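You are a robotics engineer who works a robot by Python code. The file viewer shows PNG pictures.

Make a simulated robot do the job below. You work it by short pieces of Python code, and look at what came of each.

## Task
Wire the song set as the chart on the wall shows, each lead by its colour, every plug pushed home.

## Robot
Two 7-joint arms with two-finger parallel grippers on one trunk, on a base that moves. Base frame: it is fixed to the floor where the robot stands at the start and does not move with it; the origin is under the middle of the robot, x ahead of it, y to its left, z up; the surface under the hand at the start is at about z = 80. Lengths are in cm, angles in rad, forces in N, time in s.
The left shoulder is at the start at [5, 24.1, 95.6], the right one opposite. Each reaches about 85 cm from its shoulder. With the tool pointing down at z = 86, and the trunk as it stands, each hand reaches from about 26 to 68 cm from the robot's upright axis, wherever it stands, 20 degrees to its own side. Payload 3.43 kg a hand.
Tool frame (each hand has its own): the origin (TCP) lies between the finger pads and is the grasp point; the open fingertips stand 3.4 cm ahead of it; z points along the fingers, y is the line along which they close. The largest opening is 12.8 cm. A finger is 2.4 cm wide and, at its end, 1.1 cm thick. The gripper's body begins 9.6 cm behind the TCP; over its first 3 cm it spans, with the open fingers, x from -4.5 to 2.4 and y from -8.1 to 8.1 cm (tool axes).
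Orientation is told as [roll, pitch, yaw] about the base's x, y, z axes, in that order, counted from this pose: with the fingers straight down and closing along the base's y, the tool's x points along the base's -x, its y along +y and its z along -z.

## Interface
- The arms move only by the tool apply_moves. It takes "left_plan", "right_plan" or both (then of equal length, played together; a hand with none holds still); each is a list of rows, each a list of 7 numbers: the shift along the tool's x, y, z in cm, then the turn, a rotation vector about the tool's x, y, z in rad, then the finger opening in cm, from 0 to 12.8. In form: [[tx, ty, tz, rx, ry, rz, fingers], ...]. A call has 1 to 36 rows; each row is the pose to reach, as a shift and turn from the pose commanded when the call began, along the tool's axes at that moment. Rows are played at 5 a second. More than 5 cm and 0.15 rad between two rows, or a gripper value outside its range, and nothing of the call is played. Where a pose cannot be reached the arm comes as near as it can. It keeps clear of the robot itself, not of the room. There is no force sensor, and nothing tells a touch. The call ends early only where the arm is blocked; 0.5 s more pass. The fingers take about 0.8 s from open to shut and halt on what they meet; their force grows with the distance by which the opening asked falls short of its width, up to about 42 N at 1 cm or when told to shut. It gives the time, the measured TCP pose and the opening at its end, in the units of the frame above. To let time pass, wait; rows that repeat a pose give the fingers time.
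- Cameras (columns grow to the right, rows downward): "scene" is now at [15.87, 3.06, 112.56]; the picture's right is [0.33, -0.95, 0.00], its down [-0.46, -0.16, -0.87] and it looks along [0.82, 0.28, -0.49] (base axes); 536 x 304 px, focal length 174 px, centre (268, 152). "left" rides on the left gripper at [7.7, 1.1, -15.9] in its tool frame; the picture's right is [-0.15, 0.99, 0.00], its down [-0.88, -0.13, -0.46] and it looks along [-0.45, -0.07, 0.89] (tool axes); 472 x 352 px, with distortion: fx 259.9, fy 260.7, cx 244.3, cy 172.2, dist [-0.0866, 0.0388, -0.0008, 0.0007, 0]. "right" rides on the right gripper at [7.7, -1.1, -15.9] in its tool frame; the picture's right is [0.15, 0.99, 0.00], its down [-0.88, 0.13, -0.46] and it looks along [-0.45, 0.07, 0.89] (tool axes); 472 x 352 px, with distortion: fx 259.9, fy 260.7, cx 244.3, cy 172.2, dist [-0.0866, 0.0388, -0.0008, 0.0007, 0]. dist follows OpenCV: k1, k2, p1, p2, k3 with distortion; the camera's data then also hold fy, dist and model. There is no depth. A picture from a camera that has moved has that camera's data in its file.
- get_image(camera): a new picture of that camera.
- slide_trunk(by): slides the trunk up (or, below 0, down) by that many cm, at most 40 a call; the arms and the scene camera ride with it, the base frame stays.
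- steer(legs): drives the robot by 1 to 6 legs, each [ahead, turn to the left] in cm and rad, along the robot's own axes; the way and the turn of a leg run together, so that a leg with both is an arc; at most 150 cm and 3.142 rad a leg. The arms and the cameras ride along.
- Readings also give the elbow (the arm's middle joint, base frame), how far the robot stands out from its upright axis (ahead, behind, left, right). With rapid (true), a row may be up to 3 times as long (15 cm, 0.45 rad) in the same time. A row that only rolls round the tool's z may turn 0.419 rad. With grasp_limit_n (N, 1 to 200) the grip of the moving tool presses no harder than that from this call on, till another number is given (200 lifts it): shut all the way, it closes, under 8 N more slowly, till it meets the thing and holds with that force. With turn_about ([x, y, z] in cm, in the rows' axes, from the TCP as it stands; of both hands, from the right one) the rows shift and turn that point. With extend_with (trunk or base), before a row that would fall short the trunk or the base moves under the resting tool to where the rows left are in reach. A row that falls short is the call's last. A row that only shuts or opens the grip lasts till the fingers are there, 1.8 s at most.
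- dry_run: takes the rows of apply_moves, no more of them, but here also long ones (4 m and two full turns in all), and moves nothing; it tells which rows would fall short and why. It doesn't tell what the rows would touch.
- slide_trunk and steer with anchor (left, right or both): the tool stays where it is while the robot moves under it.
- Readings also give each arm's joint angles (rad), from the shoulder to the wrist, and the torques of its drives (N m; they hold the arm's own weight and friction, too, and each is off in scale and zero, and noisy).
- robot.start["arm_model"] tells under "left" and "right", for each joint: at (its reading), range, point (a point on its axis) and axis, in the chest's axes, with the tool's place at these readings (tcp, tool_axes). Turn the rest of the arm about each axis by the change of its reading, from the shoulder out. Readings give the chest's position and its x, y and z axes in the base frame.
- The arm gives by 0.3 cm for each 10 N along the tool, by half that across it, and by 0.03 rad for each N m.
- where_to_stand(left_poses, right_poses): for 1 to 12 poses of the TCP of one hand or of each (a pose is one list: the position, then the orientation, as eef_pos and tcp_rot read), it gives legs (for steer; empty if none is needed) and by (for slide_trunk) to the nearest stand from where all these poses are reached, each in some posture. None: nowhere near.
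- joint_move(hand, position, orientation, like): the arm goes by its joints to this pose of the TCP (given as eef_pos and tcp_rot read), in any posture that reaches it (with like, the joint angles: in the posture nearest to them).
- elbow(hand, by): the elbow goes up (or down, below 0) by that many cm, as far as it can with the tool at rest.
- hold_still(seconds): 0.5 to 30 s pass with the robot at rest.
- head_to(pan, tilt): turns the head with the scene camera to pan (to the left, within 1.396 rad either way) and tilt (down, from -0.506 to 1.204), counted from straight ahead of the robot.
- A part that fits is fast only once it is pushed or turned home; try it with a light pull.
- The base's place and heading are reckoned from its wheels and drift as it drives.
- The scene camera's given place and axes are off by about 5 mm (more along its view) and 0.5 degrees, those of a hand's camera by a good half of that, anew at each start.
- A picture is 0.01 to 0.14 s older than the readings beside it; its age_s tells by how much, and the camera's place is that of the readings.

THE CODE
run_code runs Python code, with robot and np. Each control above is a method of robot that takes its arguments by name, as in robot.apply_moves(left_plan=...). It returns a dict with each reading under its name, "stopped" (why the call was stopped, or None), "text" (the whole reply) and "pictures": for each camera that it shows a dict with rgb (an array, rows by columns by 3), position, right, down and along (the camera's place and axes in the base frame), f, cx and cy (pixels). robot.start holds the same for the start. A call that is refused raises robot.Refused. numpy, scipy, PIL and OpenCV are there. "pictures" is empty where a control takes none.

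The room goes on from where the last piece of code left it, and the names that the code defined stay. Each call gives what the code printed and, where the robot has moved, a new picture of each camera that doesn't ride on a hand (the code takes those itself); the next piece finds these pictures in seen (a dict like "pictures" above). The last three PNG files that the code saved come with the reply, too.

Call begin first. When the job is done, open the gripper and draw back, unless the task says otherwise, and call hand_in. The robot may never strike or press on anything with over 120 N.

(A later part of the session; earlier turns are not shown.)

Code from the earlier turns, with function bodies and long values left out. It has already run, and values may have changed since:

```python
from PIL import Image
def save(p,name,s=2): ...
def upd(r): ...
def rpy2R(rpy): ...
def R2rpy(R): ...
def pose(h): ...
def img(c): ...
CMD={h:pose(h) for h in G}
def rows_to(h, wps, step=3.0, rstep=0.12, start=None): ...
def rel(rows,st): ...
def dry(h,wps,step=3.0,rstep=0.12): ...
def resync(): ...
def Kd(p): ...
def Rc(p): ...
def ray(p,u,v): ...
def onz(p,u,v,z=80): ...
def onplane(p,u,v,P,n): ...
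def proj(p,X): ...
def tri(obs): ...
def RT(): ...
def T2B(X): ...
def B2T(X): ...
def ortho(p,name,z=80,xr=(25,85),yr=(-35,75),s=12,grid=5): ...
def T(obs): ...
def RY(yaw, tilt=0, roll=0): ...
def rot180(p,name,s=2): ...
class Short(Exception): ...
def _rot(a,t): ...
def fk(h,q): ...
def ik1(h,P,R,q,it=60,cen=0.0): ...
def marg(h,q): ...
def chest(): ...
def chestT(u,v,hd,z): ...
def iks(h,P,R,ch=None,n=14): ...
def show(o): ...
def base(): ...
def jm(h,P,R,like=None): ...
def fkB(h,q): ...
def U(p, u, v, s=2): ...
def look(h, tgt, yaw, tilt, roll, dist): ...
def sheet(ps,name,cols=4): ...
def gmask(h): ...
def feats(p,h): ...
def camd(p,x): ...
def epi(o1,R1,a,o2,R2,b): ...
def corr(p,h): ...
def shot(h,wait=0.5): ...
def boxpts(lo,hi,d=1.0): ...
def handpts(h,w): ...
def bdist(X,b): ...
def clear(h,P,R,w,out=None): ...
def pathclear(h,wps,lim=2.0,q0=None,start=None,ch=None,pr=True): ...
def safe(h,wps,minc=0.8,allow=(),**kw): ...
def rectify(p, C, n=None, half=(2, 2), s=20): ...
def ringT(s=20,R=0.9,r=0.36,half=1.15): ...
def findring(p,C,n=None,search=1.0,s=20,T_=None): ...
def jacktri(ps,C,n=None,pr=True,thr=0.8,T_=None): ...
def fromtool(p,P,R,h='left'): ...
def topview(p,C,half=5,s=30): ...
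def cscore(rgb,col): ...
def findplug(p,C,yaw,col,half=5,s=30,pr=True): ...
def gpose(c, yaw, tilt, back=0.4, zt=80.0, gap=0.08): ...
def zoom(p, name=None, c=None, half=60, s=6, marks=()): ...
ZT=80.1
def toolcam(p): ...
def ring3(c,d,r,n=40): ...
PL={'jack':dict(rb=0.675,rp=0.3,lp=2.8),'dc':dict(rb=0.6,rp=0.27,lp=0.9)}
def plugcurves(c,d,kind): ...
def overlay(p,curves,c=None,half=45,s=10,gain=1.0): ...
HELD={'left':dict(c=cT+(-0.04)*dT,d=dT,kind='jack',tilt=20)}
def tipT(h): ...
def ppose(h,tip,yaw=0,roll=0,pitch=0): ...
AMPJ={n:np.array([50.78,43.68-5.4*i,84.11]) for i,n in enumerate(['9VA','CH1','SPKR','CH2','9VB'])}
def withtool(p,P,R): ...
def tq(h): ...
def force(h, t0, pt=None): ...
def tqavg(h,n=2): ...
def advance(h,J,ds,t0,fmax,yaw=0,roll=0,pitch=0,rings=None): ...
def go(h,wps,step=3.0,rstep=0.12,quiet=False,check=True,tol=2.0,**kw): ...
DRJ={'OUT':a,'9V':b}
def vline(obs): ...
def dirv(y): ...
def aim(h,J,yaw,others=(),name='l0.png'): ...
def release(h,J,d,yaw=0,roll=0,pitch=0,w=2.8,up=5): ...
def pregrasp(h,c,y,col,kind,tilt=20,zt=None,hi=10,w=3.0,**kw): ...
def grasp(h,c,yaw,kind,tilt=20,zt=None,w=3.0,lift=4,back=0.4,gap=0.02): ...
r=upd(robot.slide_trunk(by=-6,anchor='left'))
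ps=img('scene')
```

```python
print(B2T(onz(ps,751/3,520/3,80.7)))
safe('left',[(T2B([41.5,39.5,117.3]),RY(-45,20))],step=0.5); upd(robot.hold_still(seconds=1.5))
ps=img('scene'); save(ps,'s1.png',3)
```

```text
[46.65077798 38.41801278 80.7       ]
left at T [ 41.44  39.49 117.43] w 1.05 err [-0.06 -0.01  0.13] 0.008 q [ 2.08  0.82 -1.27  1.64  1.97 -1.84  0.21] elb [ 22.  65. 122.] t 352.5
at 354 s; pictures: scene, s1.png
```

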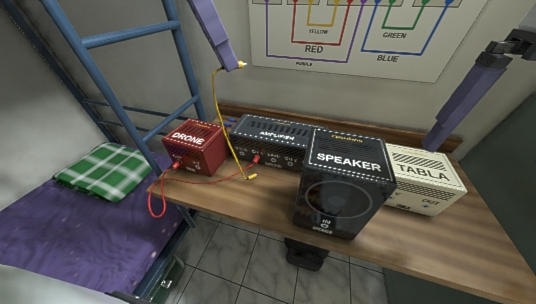

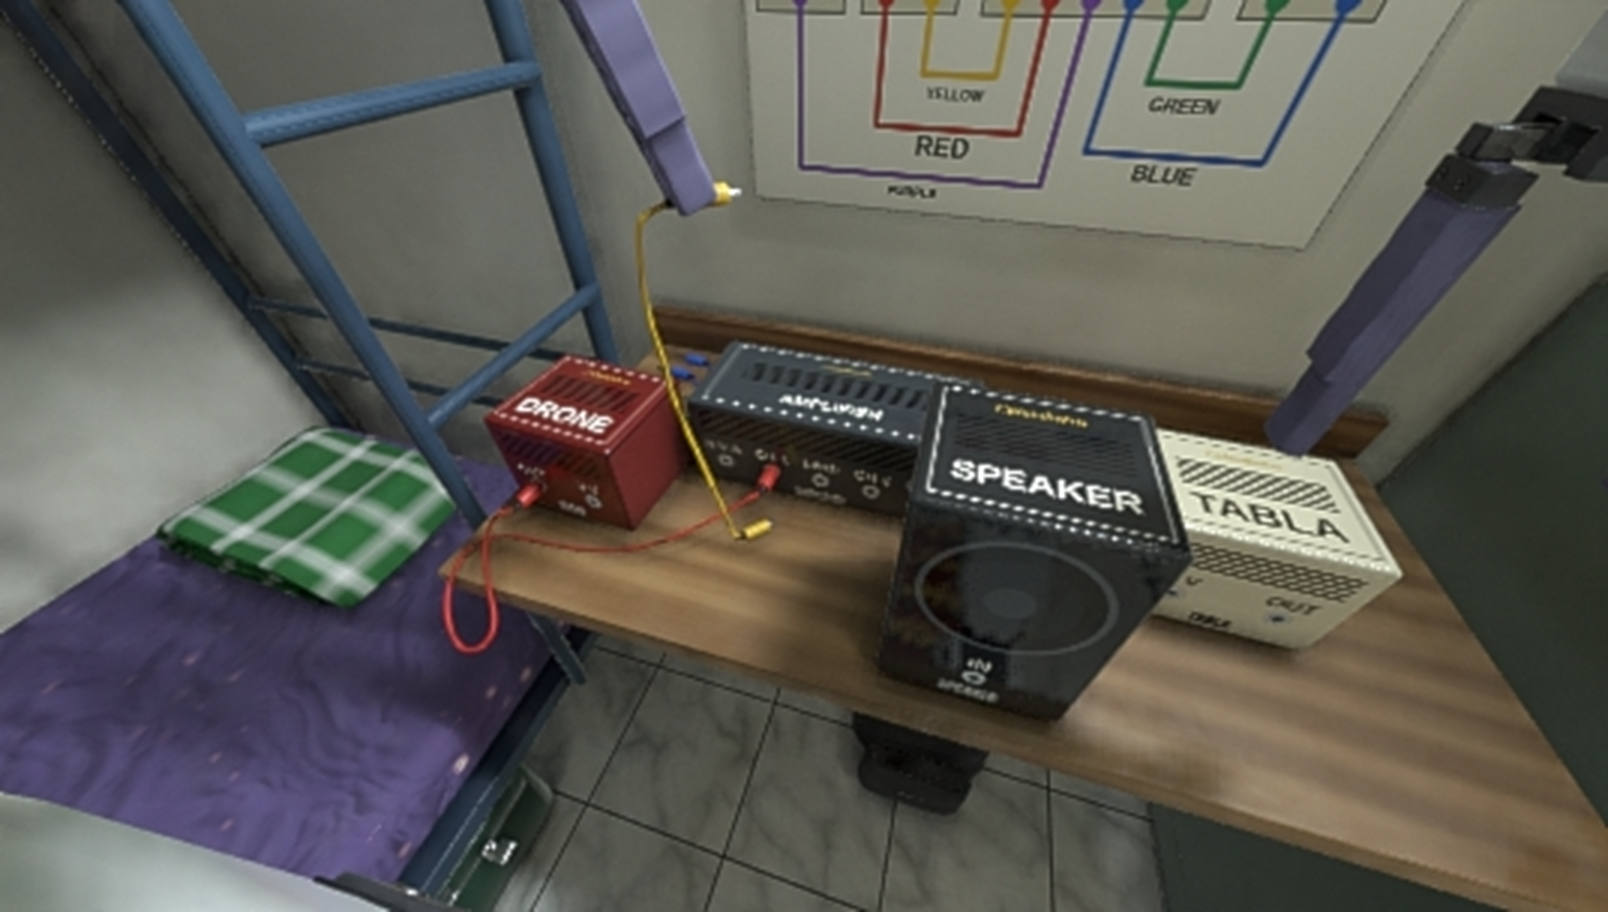

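```python
print(B2T(onz(ps,757/3,530/3,80.7)))
safe('left',[(T2B([34,40,116.5]),RY(-40,20))],step=0.5); upd(robot.hold_still(seconds=1.5))
ps=img('scene'); save(ps,'s1.png',3); c,y,im=findplug(ps,[42,38,80.7],-40,'yellow',half=7)
```

```text
[45.51458887 37.29636945 80.7       ]
left at T [ 34.17  40.11 116.61] w 1.05 err [0.17 0.11 0.11] 0.009 q [ 2.12  0.95 -1.2   1.92  2.07 -1.85  0.47] elb [ 19.  68. 121.] t 357.8
yellow centre [42.29 39.28] yaw -79.8 L 9.29 W 1.95
at 360 s; pictures: scene, s1.png
```

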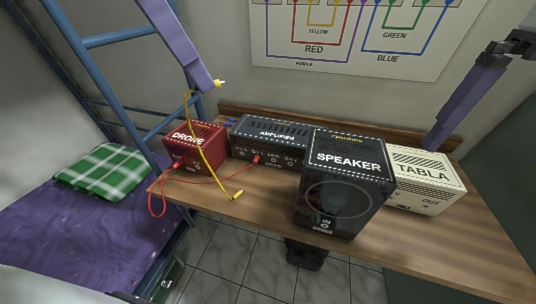

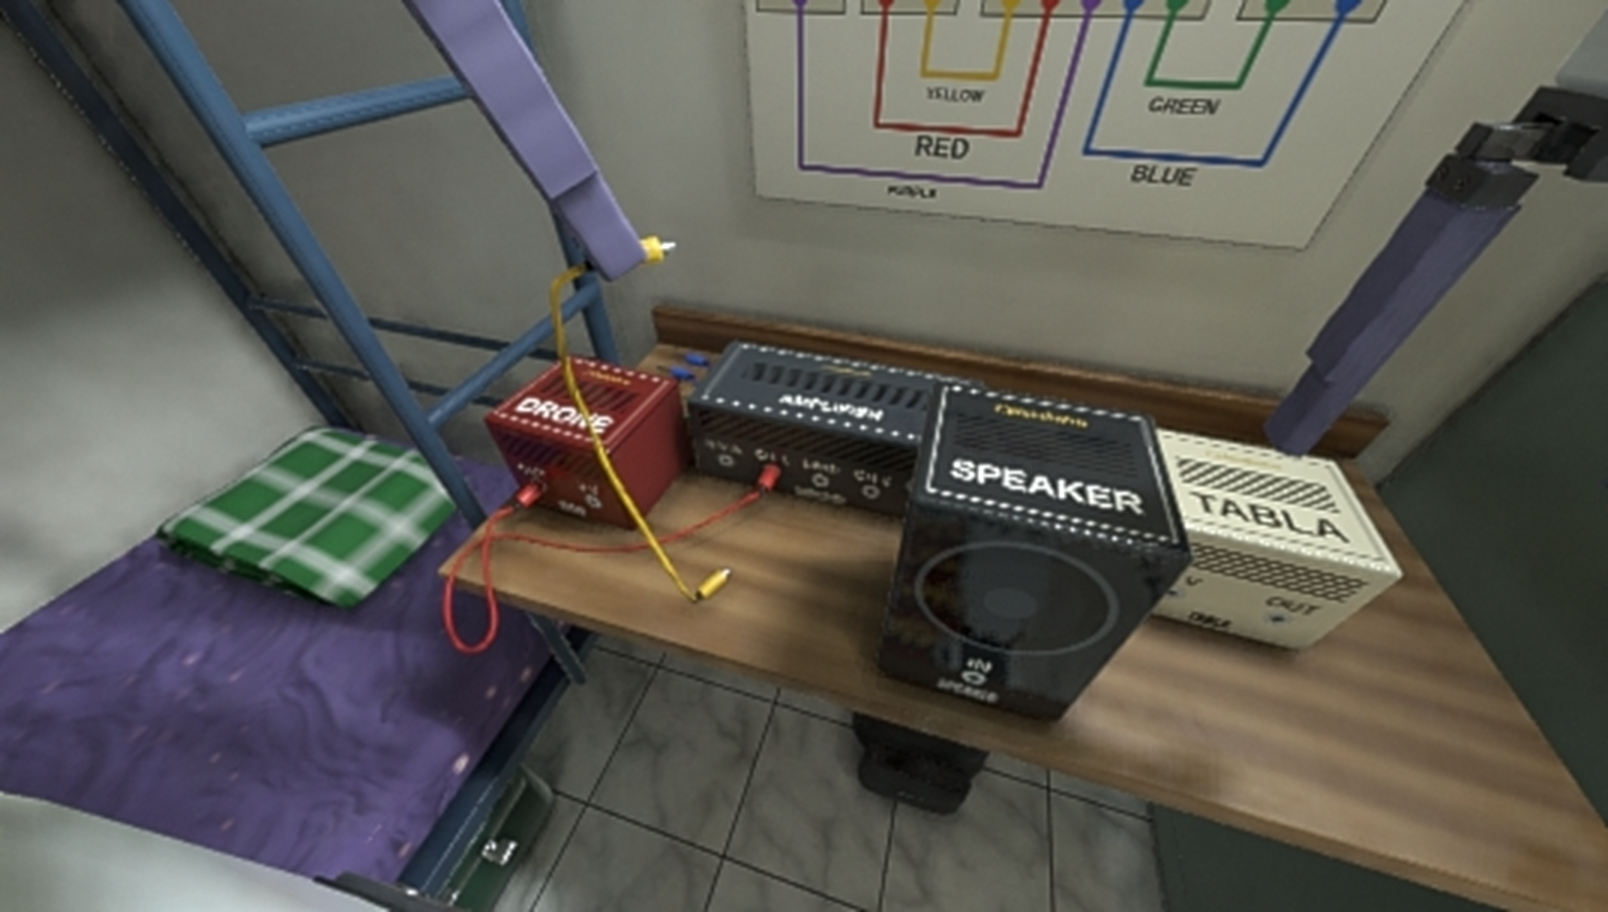

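```python
safe('left',[(T2B([39,47,111]),RY(-30,20)),(T2B([41,56,101]),RY(-20,20))],step=1.0)
save(img('scene'),'s1.png',2)
J=AMPJ['9VA']
safe('left',[(T2B([43,45,97]),RY(0,20)),ppose('left',J+[-2.5,0,4]),ppose('left',J+[-2,0,0])],step=1.0)
p=shot('left'); pc=withtool(p,*CMD['left'])
for n,X in AMPJ.items():
    f,s=findring(pc,X); print(n,None if f is None else np.round(f-X,3),round(s,2))
rot180(p,'l1.png')
```

```text
left at T [ 40.93  56.   100.97] w 1.05 err [-0.07  0.   -0.03] 0.008 q [ 1.79  1.39 -1.37  1.98  1.69 -1.6   0.27] elb [ 10.  74. 112.] t 365.0
left at T [44.79 43.53 87.12] w 1.05 err [ 0.01 -0.15 -0.02] 0.005 q [ 1.59  1.02 -1.62  2.09  1.25 -1.37  1.1 ] elb [ 20.  69. 110.] t 370.3
9VA [0.    0.152 0.066] 0.63
CH1 None 0
SPKR [0.    0.19  0.074] 0.98
CH2 [0.    0.268 0.079] 0.98
9VB [0.    0.379 0.09 ] 0.95
at 371 s; pictures: scene, s1.png, l1.png
```

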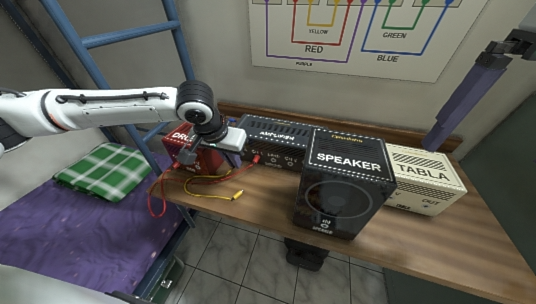

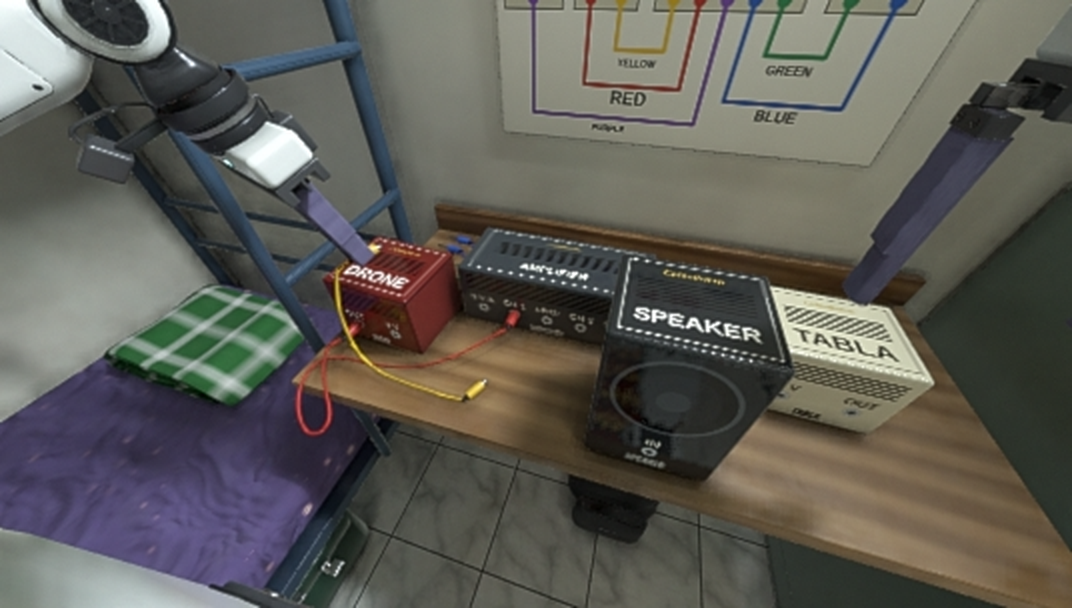

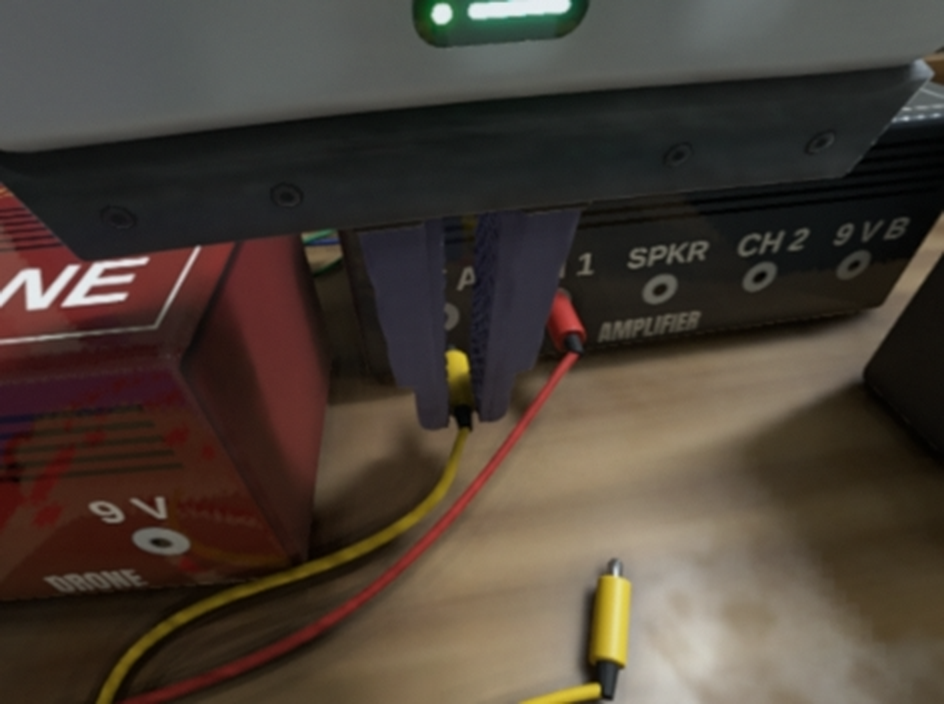

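```python
J=AMPJ['9VA']+[0,0.14,0.0]
go('left',[ppose('left',J+[-0.6,0,0])],step=1.0)
p=aim('left',J,0,[AMPJ['SPKR'],AMPJ['CH2']])
```

```text
left at T [46.24 43.59 87.2 ] w 1.05 err [ 0.06 -0.23  0.06] 0.006 q [ 1.58  1.   -1.61  2.03  1.26 -1.36  1.07] elb [ 21.  68. 110.] t 371.6
ring [ 0.    -0.026  0.071] 0.47
ring [0.    0.146 0.054] 0.98
ring [0.    0.221 0.066] 0.97
at 372 s; pictures: scene, l0.png, l1.png
```

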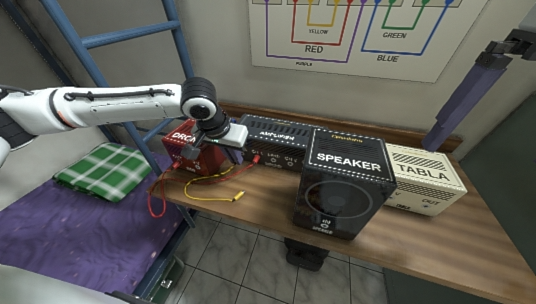

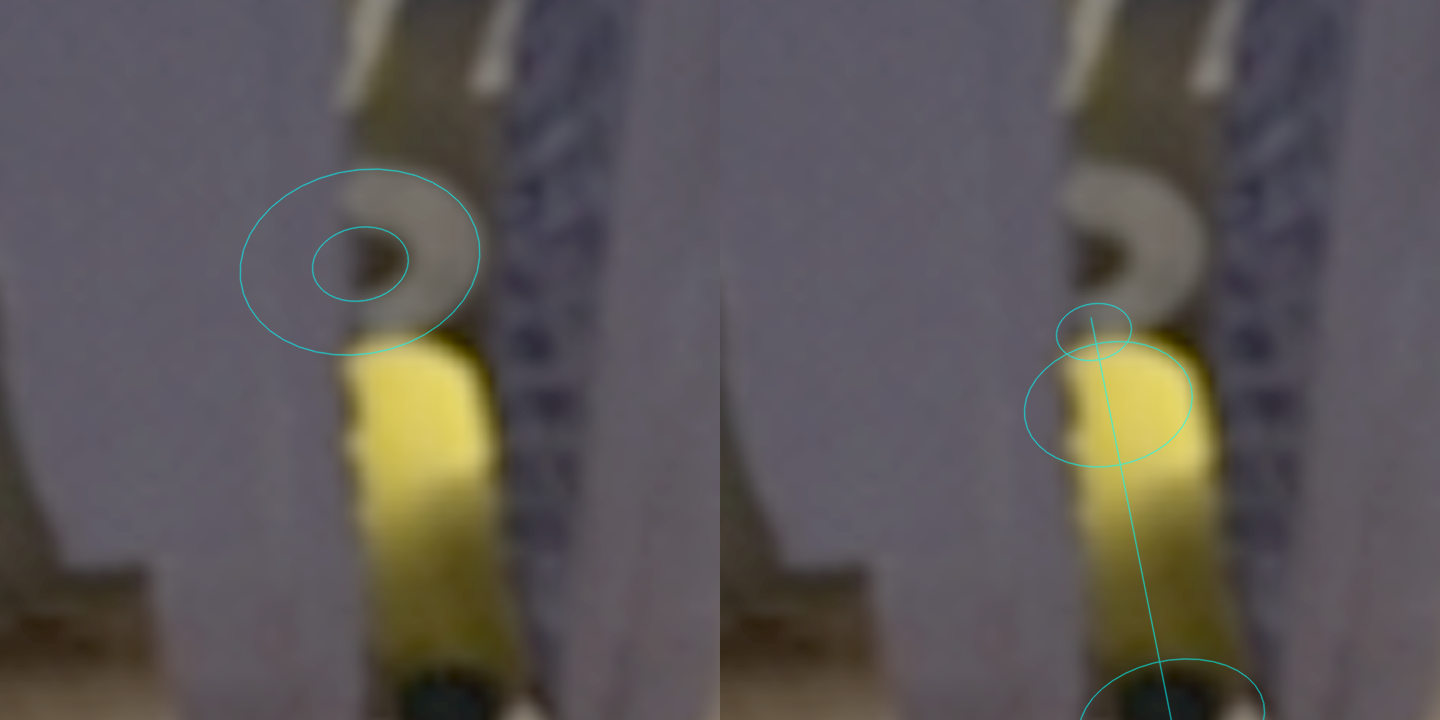

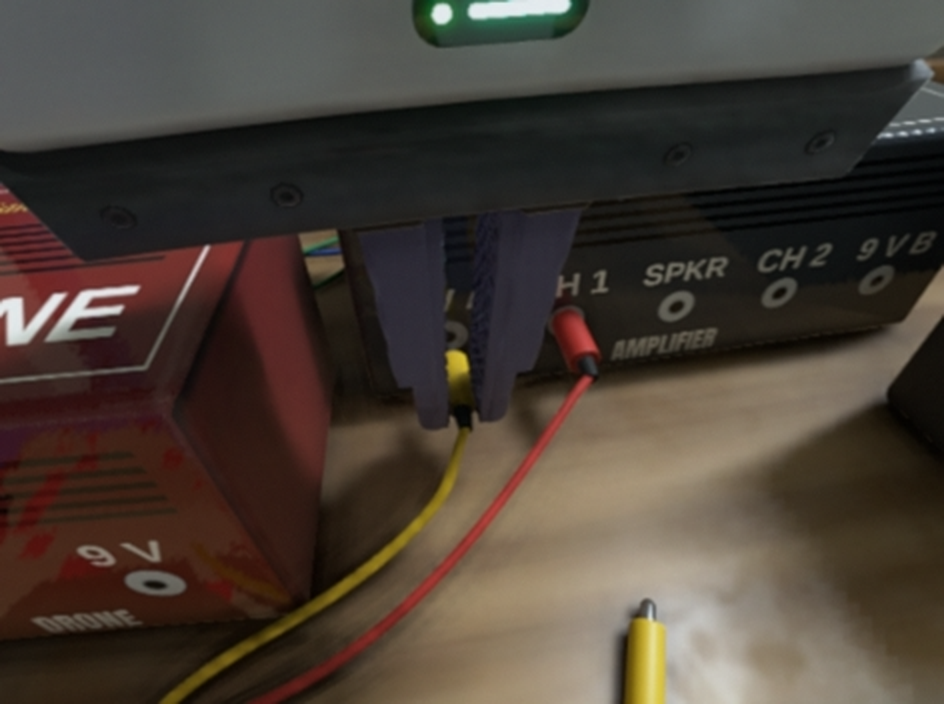

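```python
J=J+[0,0.02,0.04]
go('left',[ppose('left',J+[-0.35,0,0])],quiet=True); t0=tqavg('left')
p,d=advance('left',J,[-0.1,0.1,0.25,0.4,0.55,0.7,0.85,1.0],t0,6.5,rings=[AMPJ['SPKR']])
```

```text
-0.10 F [ 0.  -0.1 -0. ] dev [-0.07 -0.1  -0.01] w 1.05  ring [0.18 0.1 ]
0.10 F [-0.  -0.  -0.2] dev [-0.12 -0.06 -0.01] w 1.05  ring [0.14 0.12]
0.25 F [-0.8 -1.2 -0.7] dev [-0.13 -0.17 -0.02] w 1.05  ring [0.29 0.19]
0.40 F [-1.7 -1.9 -2.1] dev [-0.13 -0.24 -0.09] w 1.05  ring [0.32 0.22]
0.55 F [-2.5 -1.8 -1.9] dev [-0.18 -0.03 -0.12] w 1.05  ring [0.38 0.29]
0.70 F [-4.1 -1.9 -1.6] dev [-0.1   0.08  0.07] w 1.05  ring [0.41 0.33]
0.85 F [-5.2 -1.9 -1.4] dev [-0.37 -0.21 -0.1 ] w 1.05  ring [0.49 0.43]
1.00 F [-7.4 -2.5 -1.3] dev [-0.3  -0.06 -0.07] w 1.05  ring [0.52 0.46]
at 383 s; pictures: scene, l0.png
```

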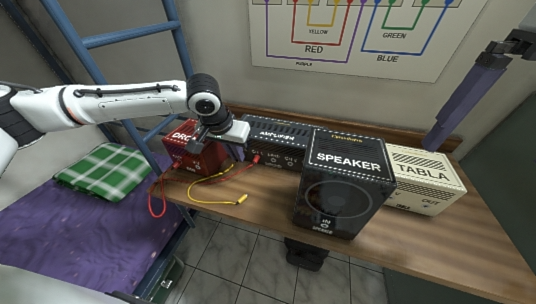

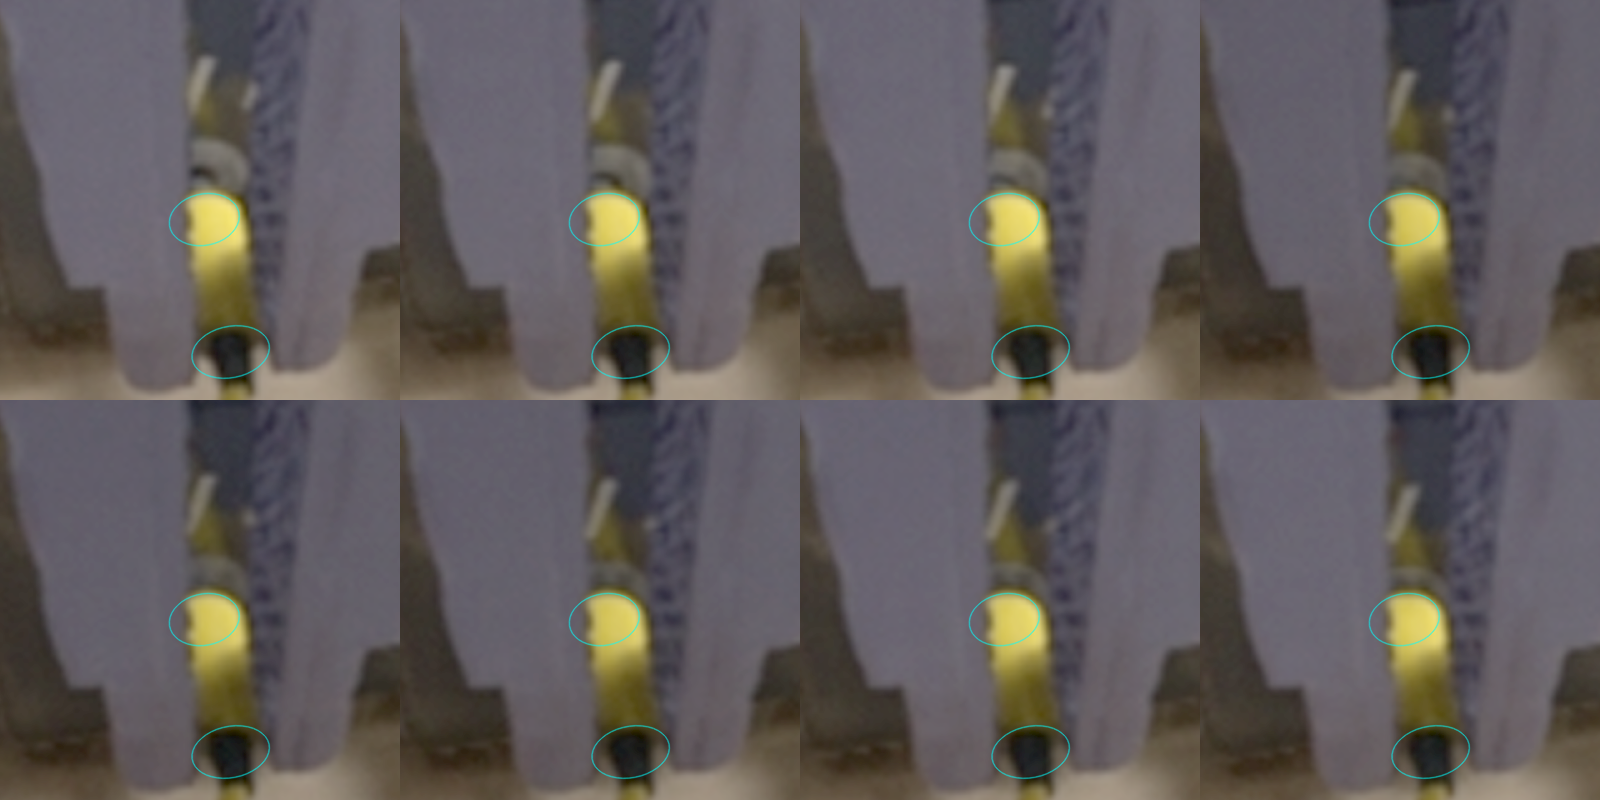

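```python
J=J+[0,-0.07,-0.04]
p,d=advance('left',J,[1.15,1.3,1.45,1.6,1.75,1.9,2.05],t0,15,rings=[AMPJ['SPKR']])
```

```text
1.15 F [-5.8 -1.2 -1.7] dev [-0.2  -0.08  0.1 ] w 1.05  ring [0.39 0.35]
1.30 F [-5.9 -0.6 -1.5] dev [-0.18 -0.09  0.04] w 1.05  ring [0.4  0.37]
1.45 F [-7.6 -0.3  0.4] dev [-0.42 -0.09 -0.02] w 1.05  ring [0.46 0.46]
1.60 F [-10.1  -0.8  -0.8] dev [-0.55 -0.08 -0.01] w 1.05  ring [0.58 0.6 ]
1.75 F [-11.8  -1.3  -0.1] dev [-0.69 -0.08  0.  ] w 1.05  ring [0.7  0.75]
1.90 F [-16.   -0.7   0.8] dev [-0.83 -0.09  0.02] w 1.05  ring [0.8  0.89]
at 390 s; pictures: scene, l0.png
```

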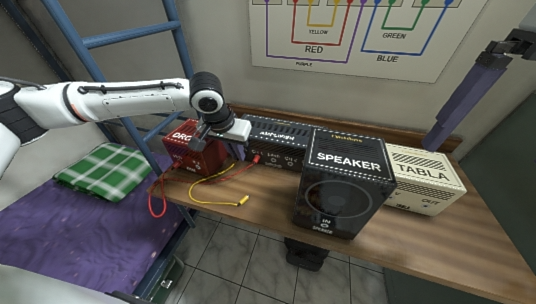

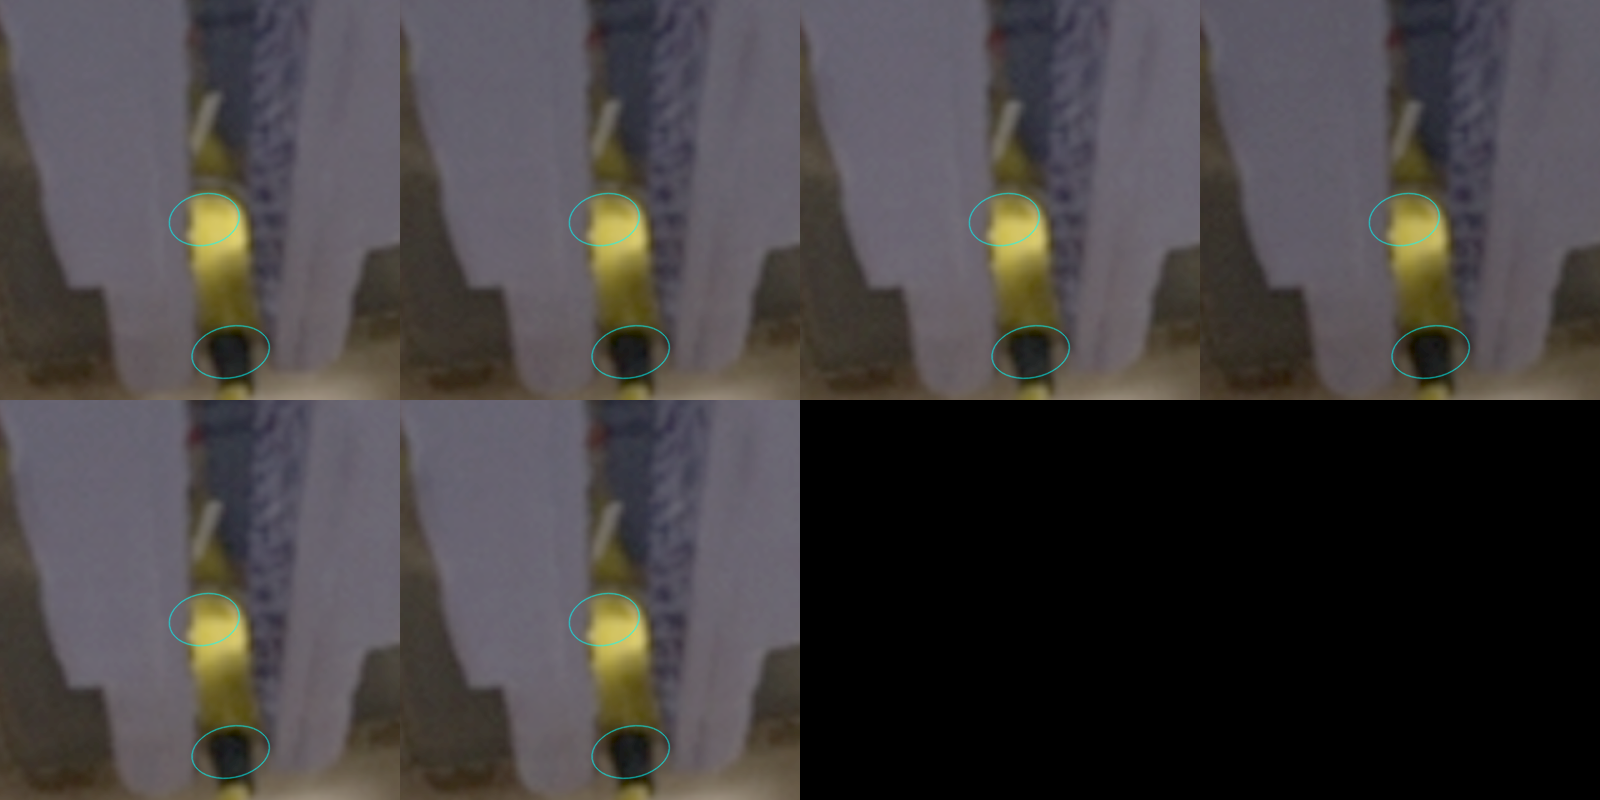

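```python
pr=release('left',J,1.15,0,w=2.6)
zoom(pr,'l2.png',c=proj(pr,T2B(J))[0],half=60,s=6)
safe('left',[(T2B([44,42,98]),RY(0,20),3.0),(T2B([38.5,37,98]),RY(0,0),3.0)]); p=shot('left')
c,y,im=findplug(p,[38.3,36.8,80.7],-10,'yellow'); Image.fromarray(im).save('l1.png')
```

```text
rest F [-2.2 -1.2 -2.4]
left at T [46.08 43.69 92.06] w 2.64 err [-0.14 -0.08  0.23] 0.004 q [ 1.68  0.99 -1.56  2.02  1.37 -1.45  1.04] elb [ 21.  69. 112.] t 392.9
left at T [38.36 37.02 98.16] w 2.97 err [-0.14  0.02  0.16] 0.006 q [ 1.78  0.76 -1.46  1.92  1.81 -1.76  1.19] elb [ 25.  64. 116.] t 395.7
yellow centre [36.44 37.13] yaw -23.8 L 3.01 W 1.38
at 396 s; pictures: scene, l2.png, l1.png
```

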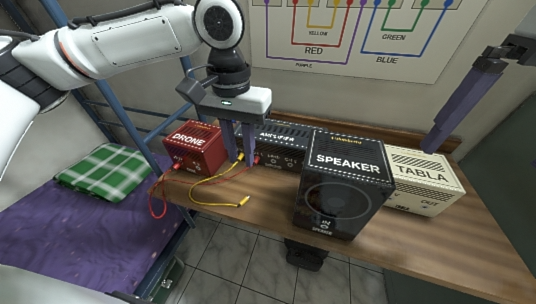

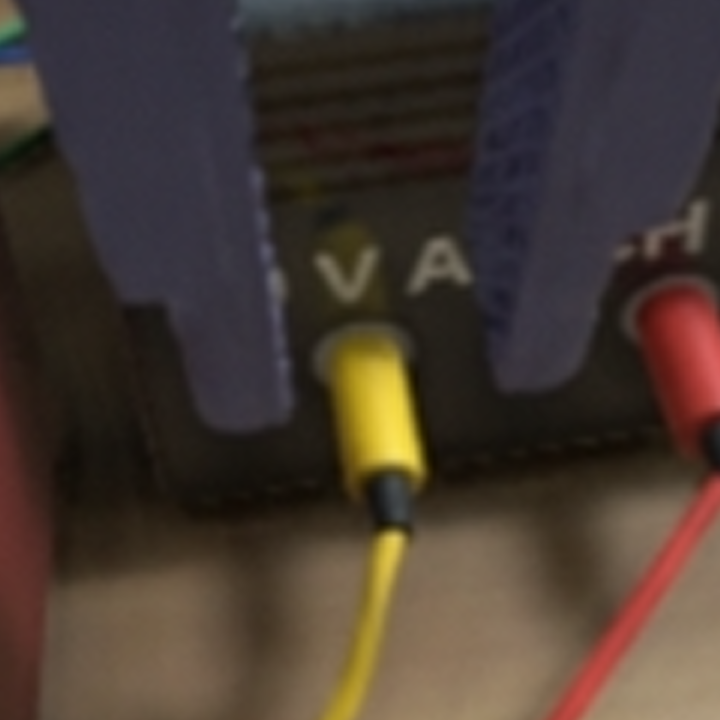

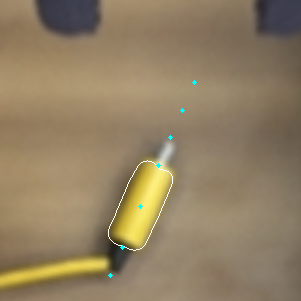

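```python
def pregrasp(h,c,y,col,kind,tilt=20,zt=None,hi=10,w=3.0,**kw):
    zt=ZT if zt is None else zt; c=np.array([c[0],c[1],zt+PL[kind]['rb']])
    P,R=gpose(c,y,tilt,zt=zt,gap=0.04)
    n=pathclear(h,[(P+[0,0,hi],R,w),(P,R,w)],lim=2.5)
    safe(h,[(P+[0,0,hi],R,w),(P+[0,0,2.5],R,w)],**kw); pg=shot(h); pc=withtool(pg,*CMD[h]); c2,y2,im2=findplug(pc,c,y,col)
    c2=c2-(0.36 if kind=='jack' else 0.22)*dirv(y2)
    Image.fromarray(overlay(pc,plugcurves(T2B(c2),RT()@dirv(y2),kind),gain=1.5,half=45)).save('l2.png'); rot180(pg,'l1.png')
    return c2,y2
c2,y2=pregrasp('left',c,y,'yellow','dc')
assert np.linalg.norm(c2[:2]-c[:2])<0.7 and abs(y2-y)<5
pre4,pg4=grasp('left',c2,(y2+y)/2,'dc')
```

```text
near {'finger-table': 0.0} joint margin 0.09 q [ 1.44  1.07 -1.63  2.41  1.11 -1.3   0.99]
left at T [35.05 37.53 86.29] w 2.97 err [-0.   -0.2   0.04] 0.005 q [ 1.53  1.07 -1.61  2.42  1.22 -1.33  0.98] elb [ 19.  70. 110.] t 398.4
yellow centre [36.45 37.26] yaw -25.6 L 3.12 W 1.25
touch [(0.25, -0.5), (0.15, -0.7), (0.05, -0.6), (-0.05, -0.5), (-0.15, -0.6), (-0.25, 0.0), (-0.35, 2.2)] table at 79.84
left at T [34.8  38.05 87.63] w 1.03 err [-0.08  0.06  0.17] 0.002 q [ 1.55  1.09 -1.56  2.43  1.27 -1.36  0.94] elb [ 19.  70. 110.] t 413.0
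at 414 s; pictures: scene, l2.png, l1.png, l0.png
```

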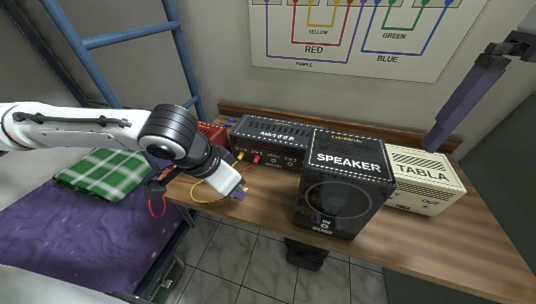

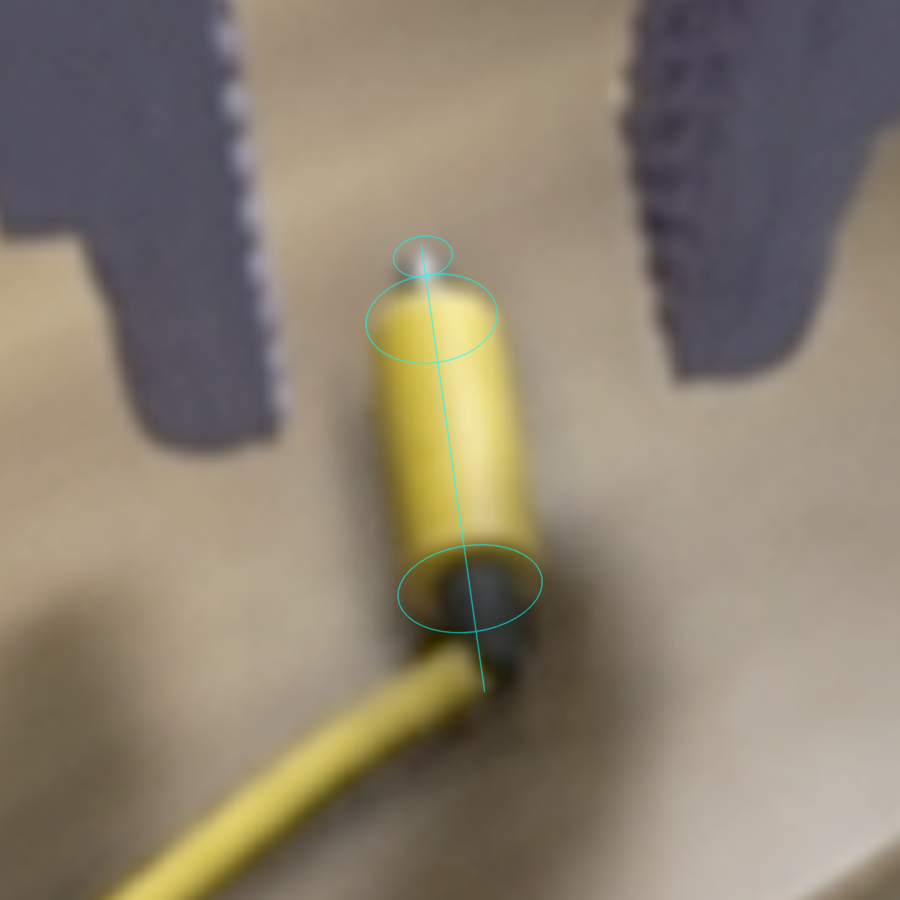

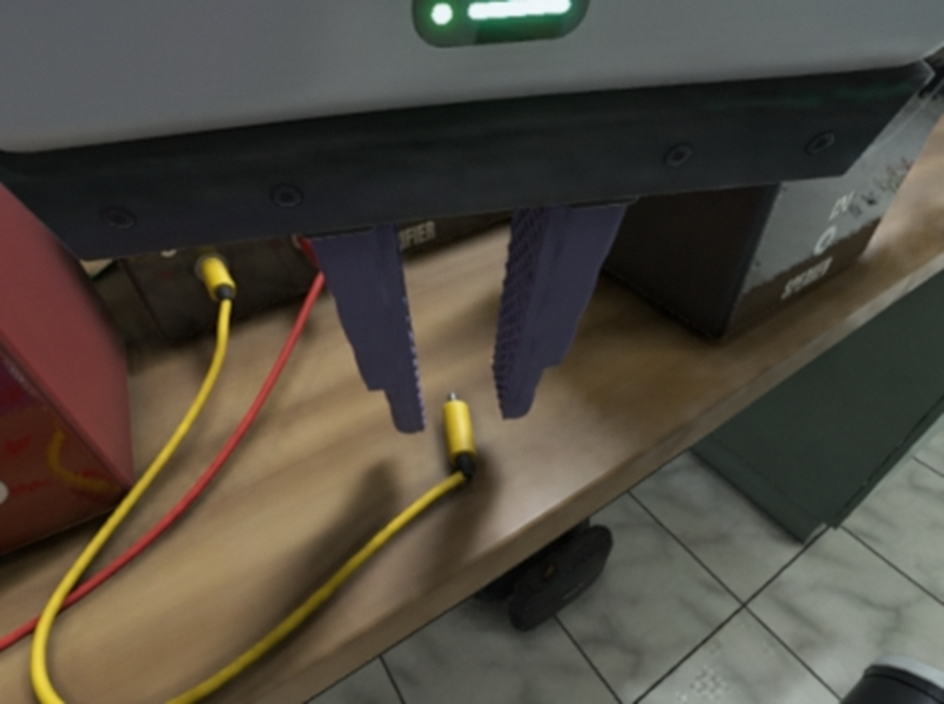

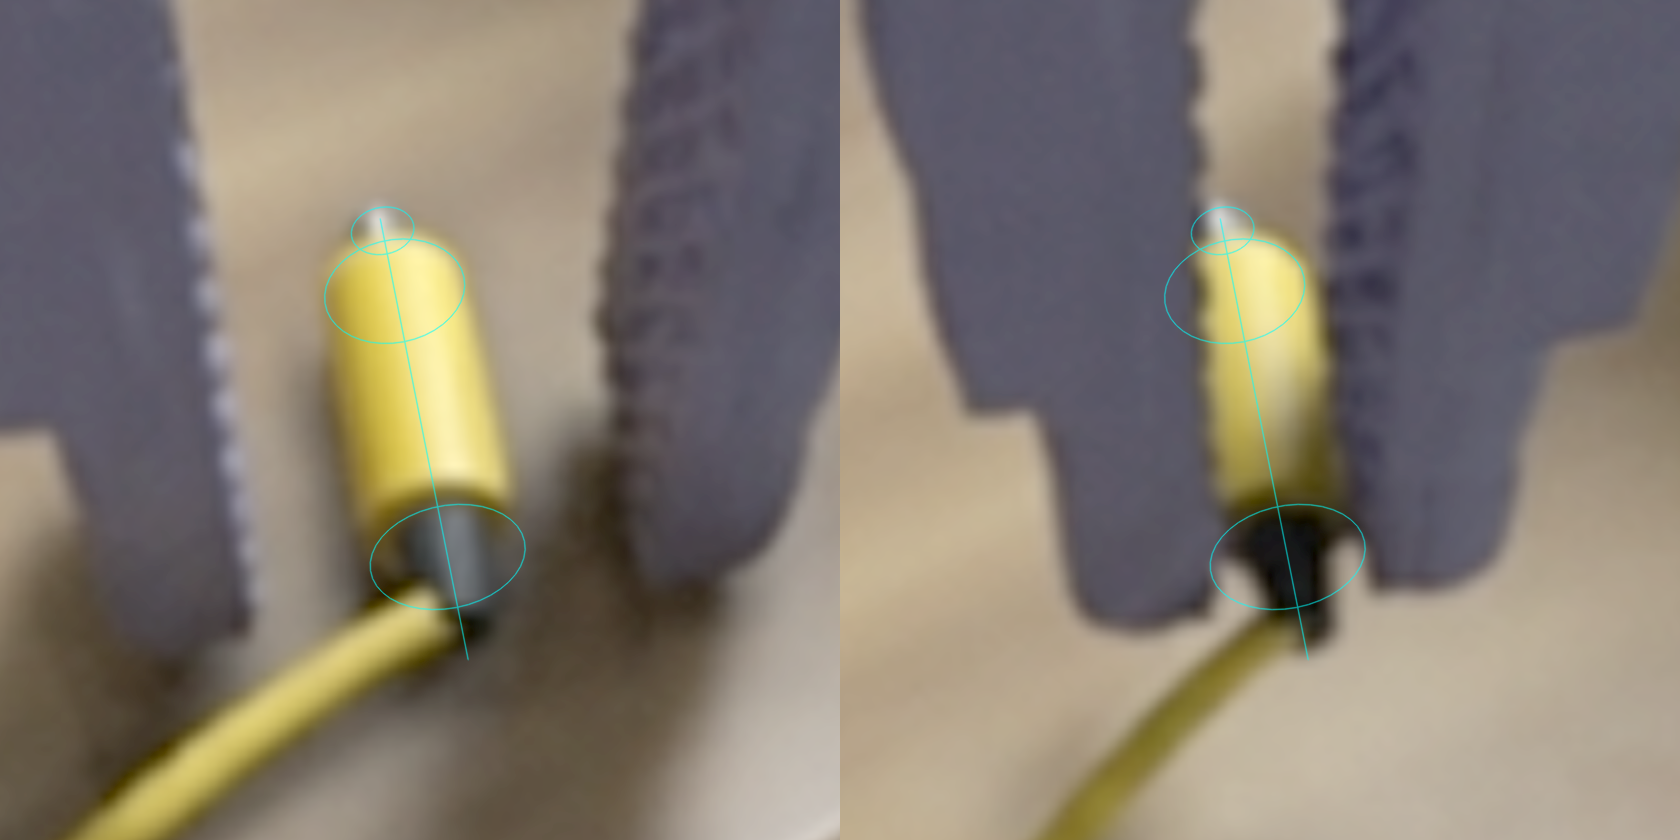

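```python
HELD['left']['c']=HELD['left']['c']+0.05*HELD['left']['d']
J=DRJ['9V']; yw=-3.2; a=dirv(yw); V=[]
for tip,y_,r_,pt in [(J+[-1,-9,6],-3,0,0),(J+[-1.5,-5,9],-3,0,-18),(J+[-1.5,-4.8,0.5],-3,0,0)]:
    safe('left',[ppose('left',tip,y_,r_,pt)],step=2); V.append(shot('left'))
X=jacktri(V,J,yw); X2=jacktri([withtool(p,*p['tool']) for p in V],J,yw)
safe('left',[ppose('left',J-1.5*a,yw),ppose('left',J-0.6*a,yw)],step=1.5)
p=aim('left',J,yw)
```

```text
left at T [36.   45.49 93.03] w 1.03 err [-0.03  0.03  0.22] 0.003 q [ 1.65  1.25 -1.45  2.4   1.42 -1.52  1.09] elb [ 14.  73. 112.] t 414.9
left at T [36.86 49.28 97.15] w 1.03 err [ 0.2  -0.12  0.25] 0.006 q [ 1.81  1.16 -1.48  2.03  1.78 -1.78  0.85] elb [ 16.  71. 113.] t 416.5
left at T [35.71 49.41 87.34] w 1.03 err [ 0.18 -0.25  0.03] 0.005 q [ 1.58  1.42 -1.58  2.4   1.29 -1.36  0.96] elb [ 10.  74. 110.] t 418.4
[41.25 54.19 83.9 ] [0.07, 0.03, 0.07] [0.98, 0.93, 0.99]
[41.03 54.12 84.02] [0.04, 0.07, 0.12] [0.99, 0.94, 0.99]
  near {'finger-drone': 1.9}
left at T [36.71 54.42 86.83] w 1.03 err [ 0.28 -0.09  0.02] 0.006 q [ 1.54  1.53 -1.57  2.3   1.32 -1.29  0.76] elb [  6.  75. 110.] t 420.4
ring [0.004 0.074 0.153] 0.44
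at 421 s; pictures: scene, l0.png, l1.png
```

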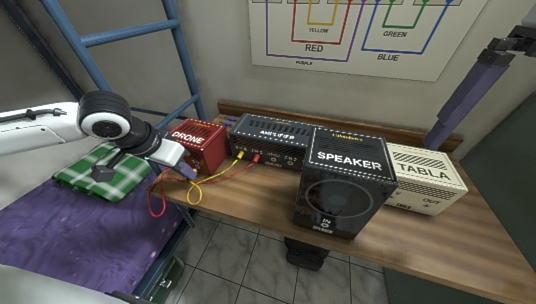

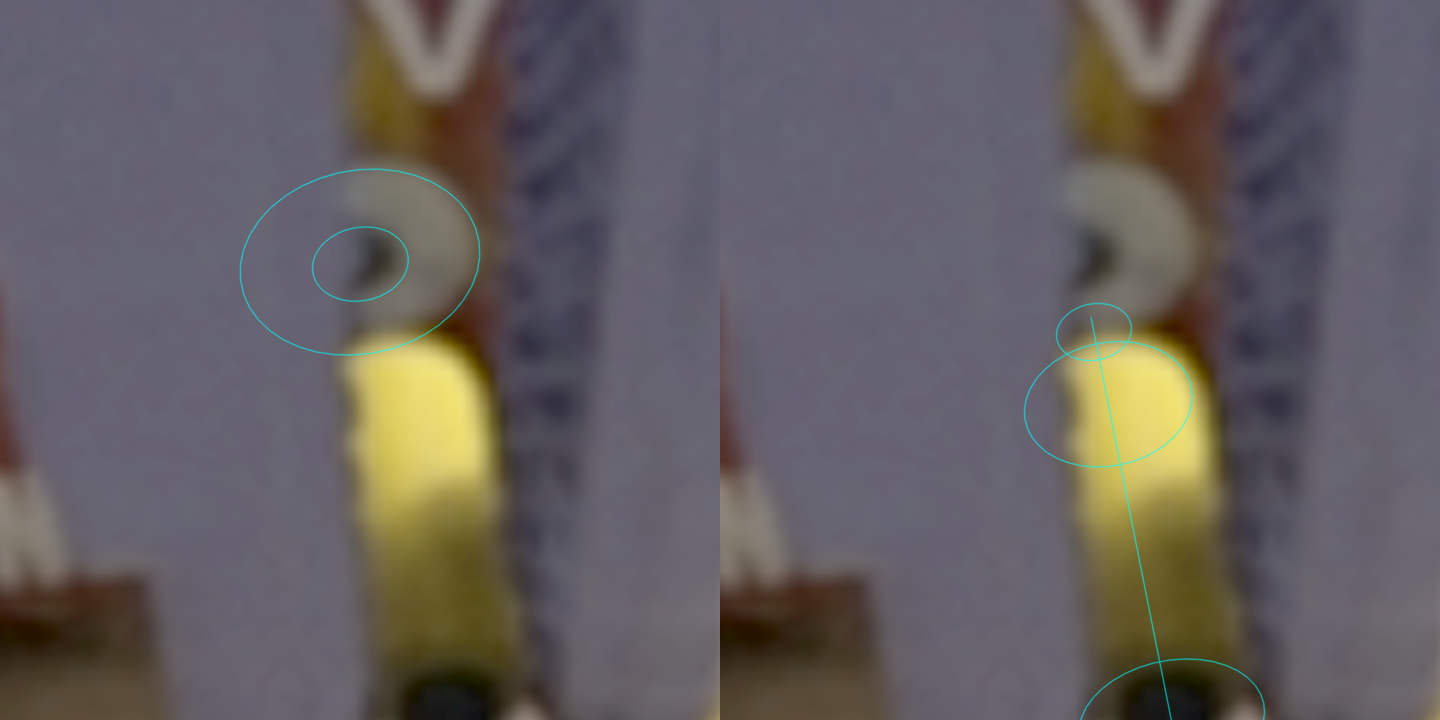

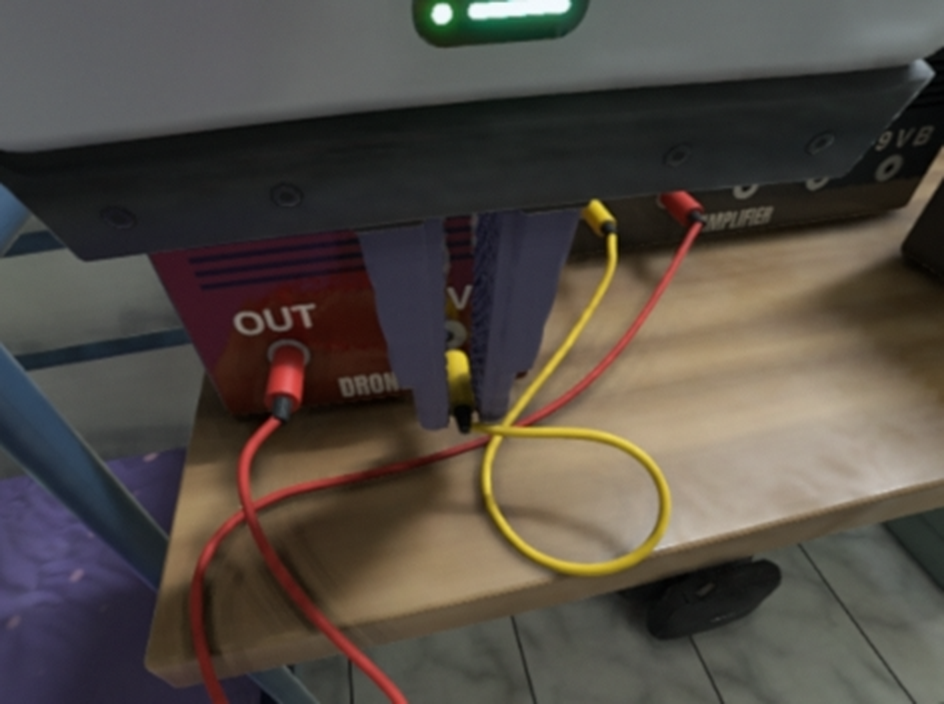

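```python
J=DRJ['9V']+[0,0.05,0.09]
go('left',[ppose('left',J-0.4*a,yw)],quiet=True); t0=tqavg('left')
p,d=advance('left',J,[-0.15,0.05,0.2,0.35,0.5,0.65,0.8,0.95],t0,6.5,yaw=yw)
```

```text
-0.15 F [ 0.  -0.1 -0.1] dev [ 0.05 -0.13  0.08] w 1.03 
0.05 F [-0.5 -0.   0.8] dev [ 0.06 -0.17 -0.05] w 1.03 
0.20 F [-1.6 -0.   0. ] dev [ 0.05 -0.07  0.04] w 1.03 
0.35 F [-2.3  1.2 -1.6] dev [-0.07  0.01  0.05] w 1.03 
0.50 F [-3.2  1.1 -0.2] dev [-0.09 -0.15  0.04] w 1.03 
0.65 F [-5.1  1.2  0.7] dev [-0.26 -0.14 -0.02] w 1.03 
0.80 F [-6.5  1.2  0.6] dev [-0.26 -0.04  0.1 ] w 1.03
at 429 s; pictures: scene, l0.png
```

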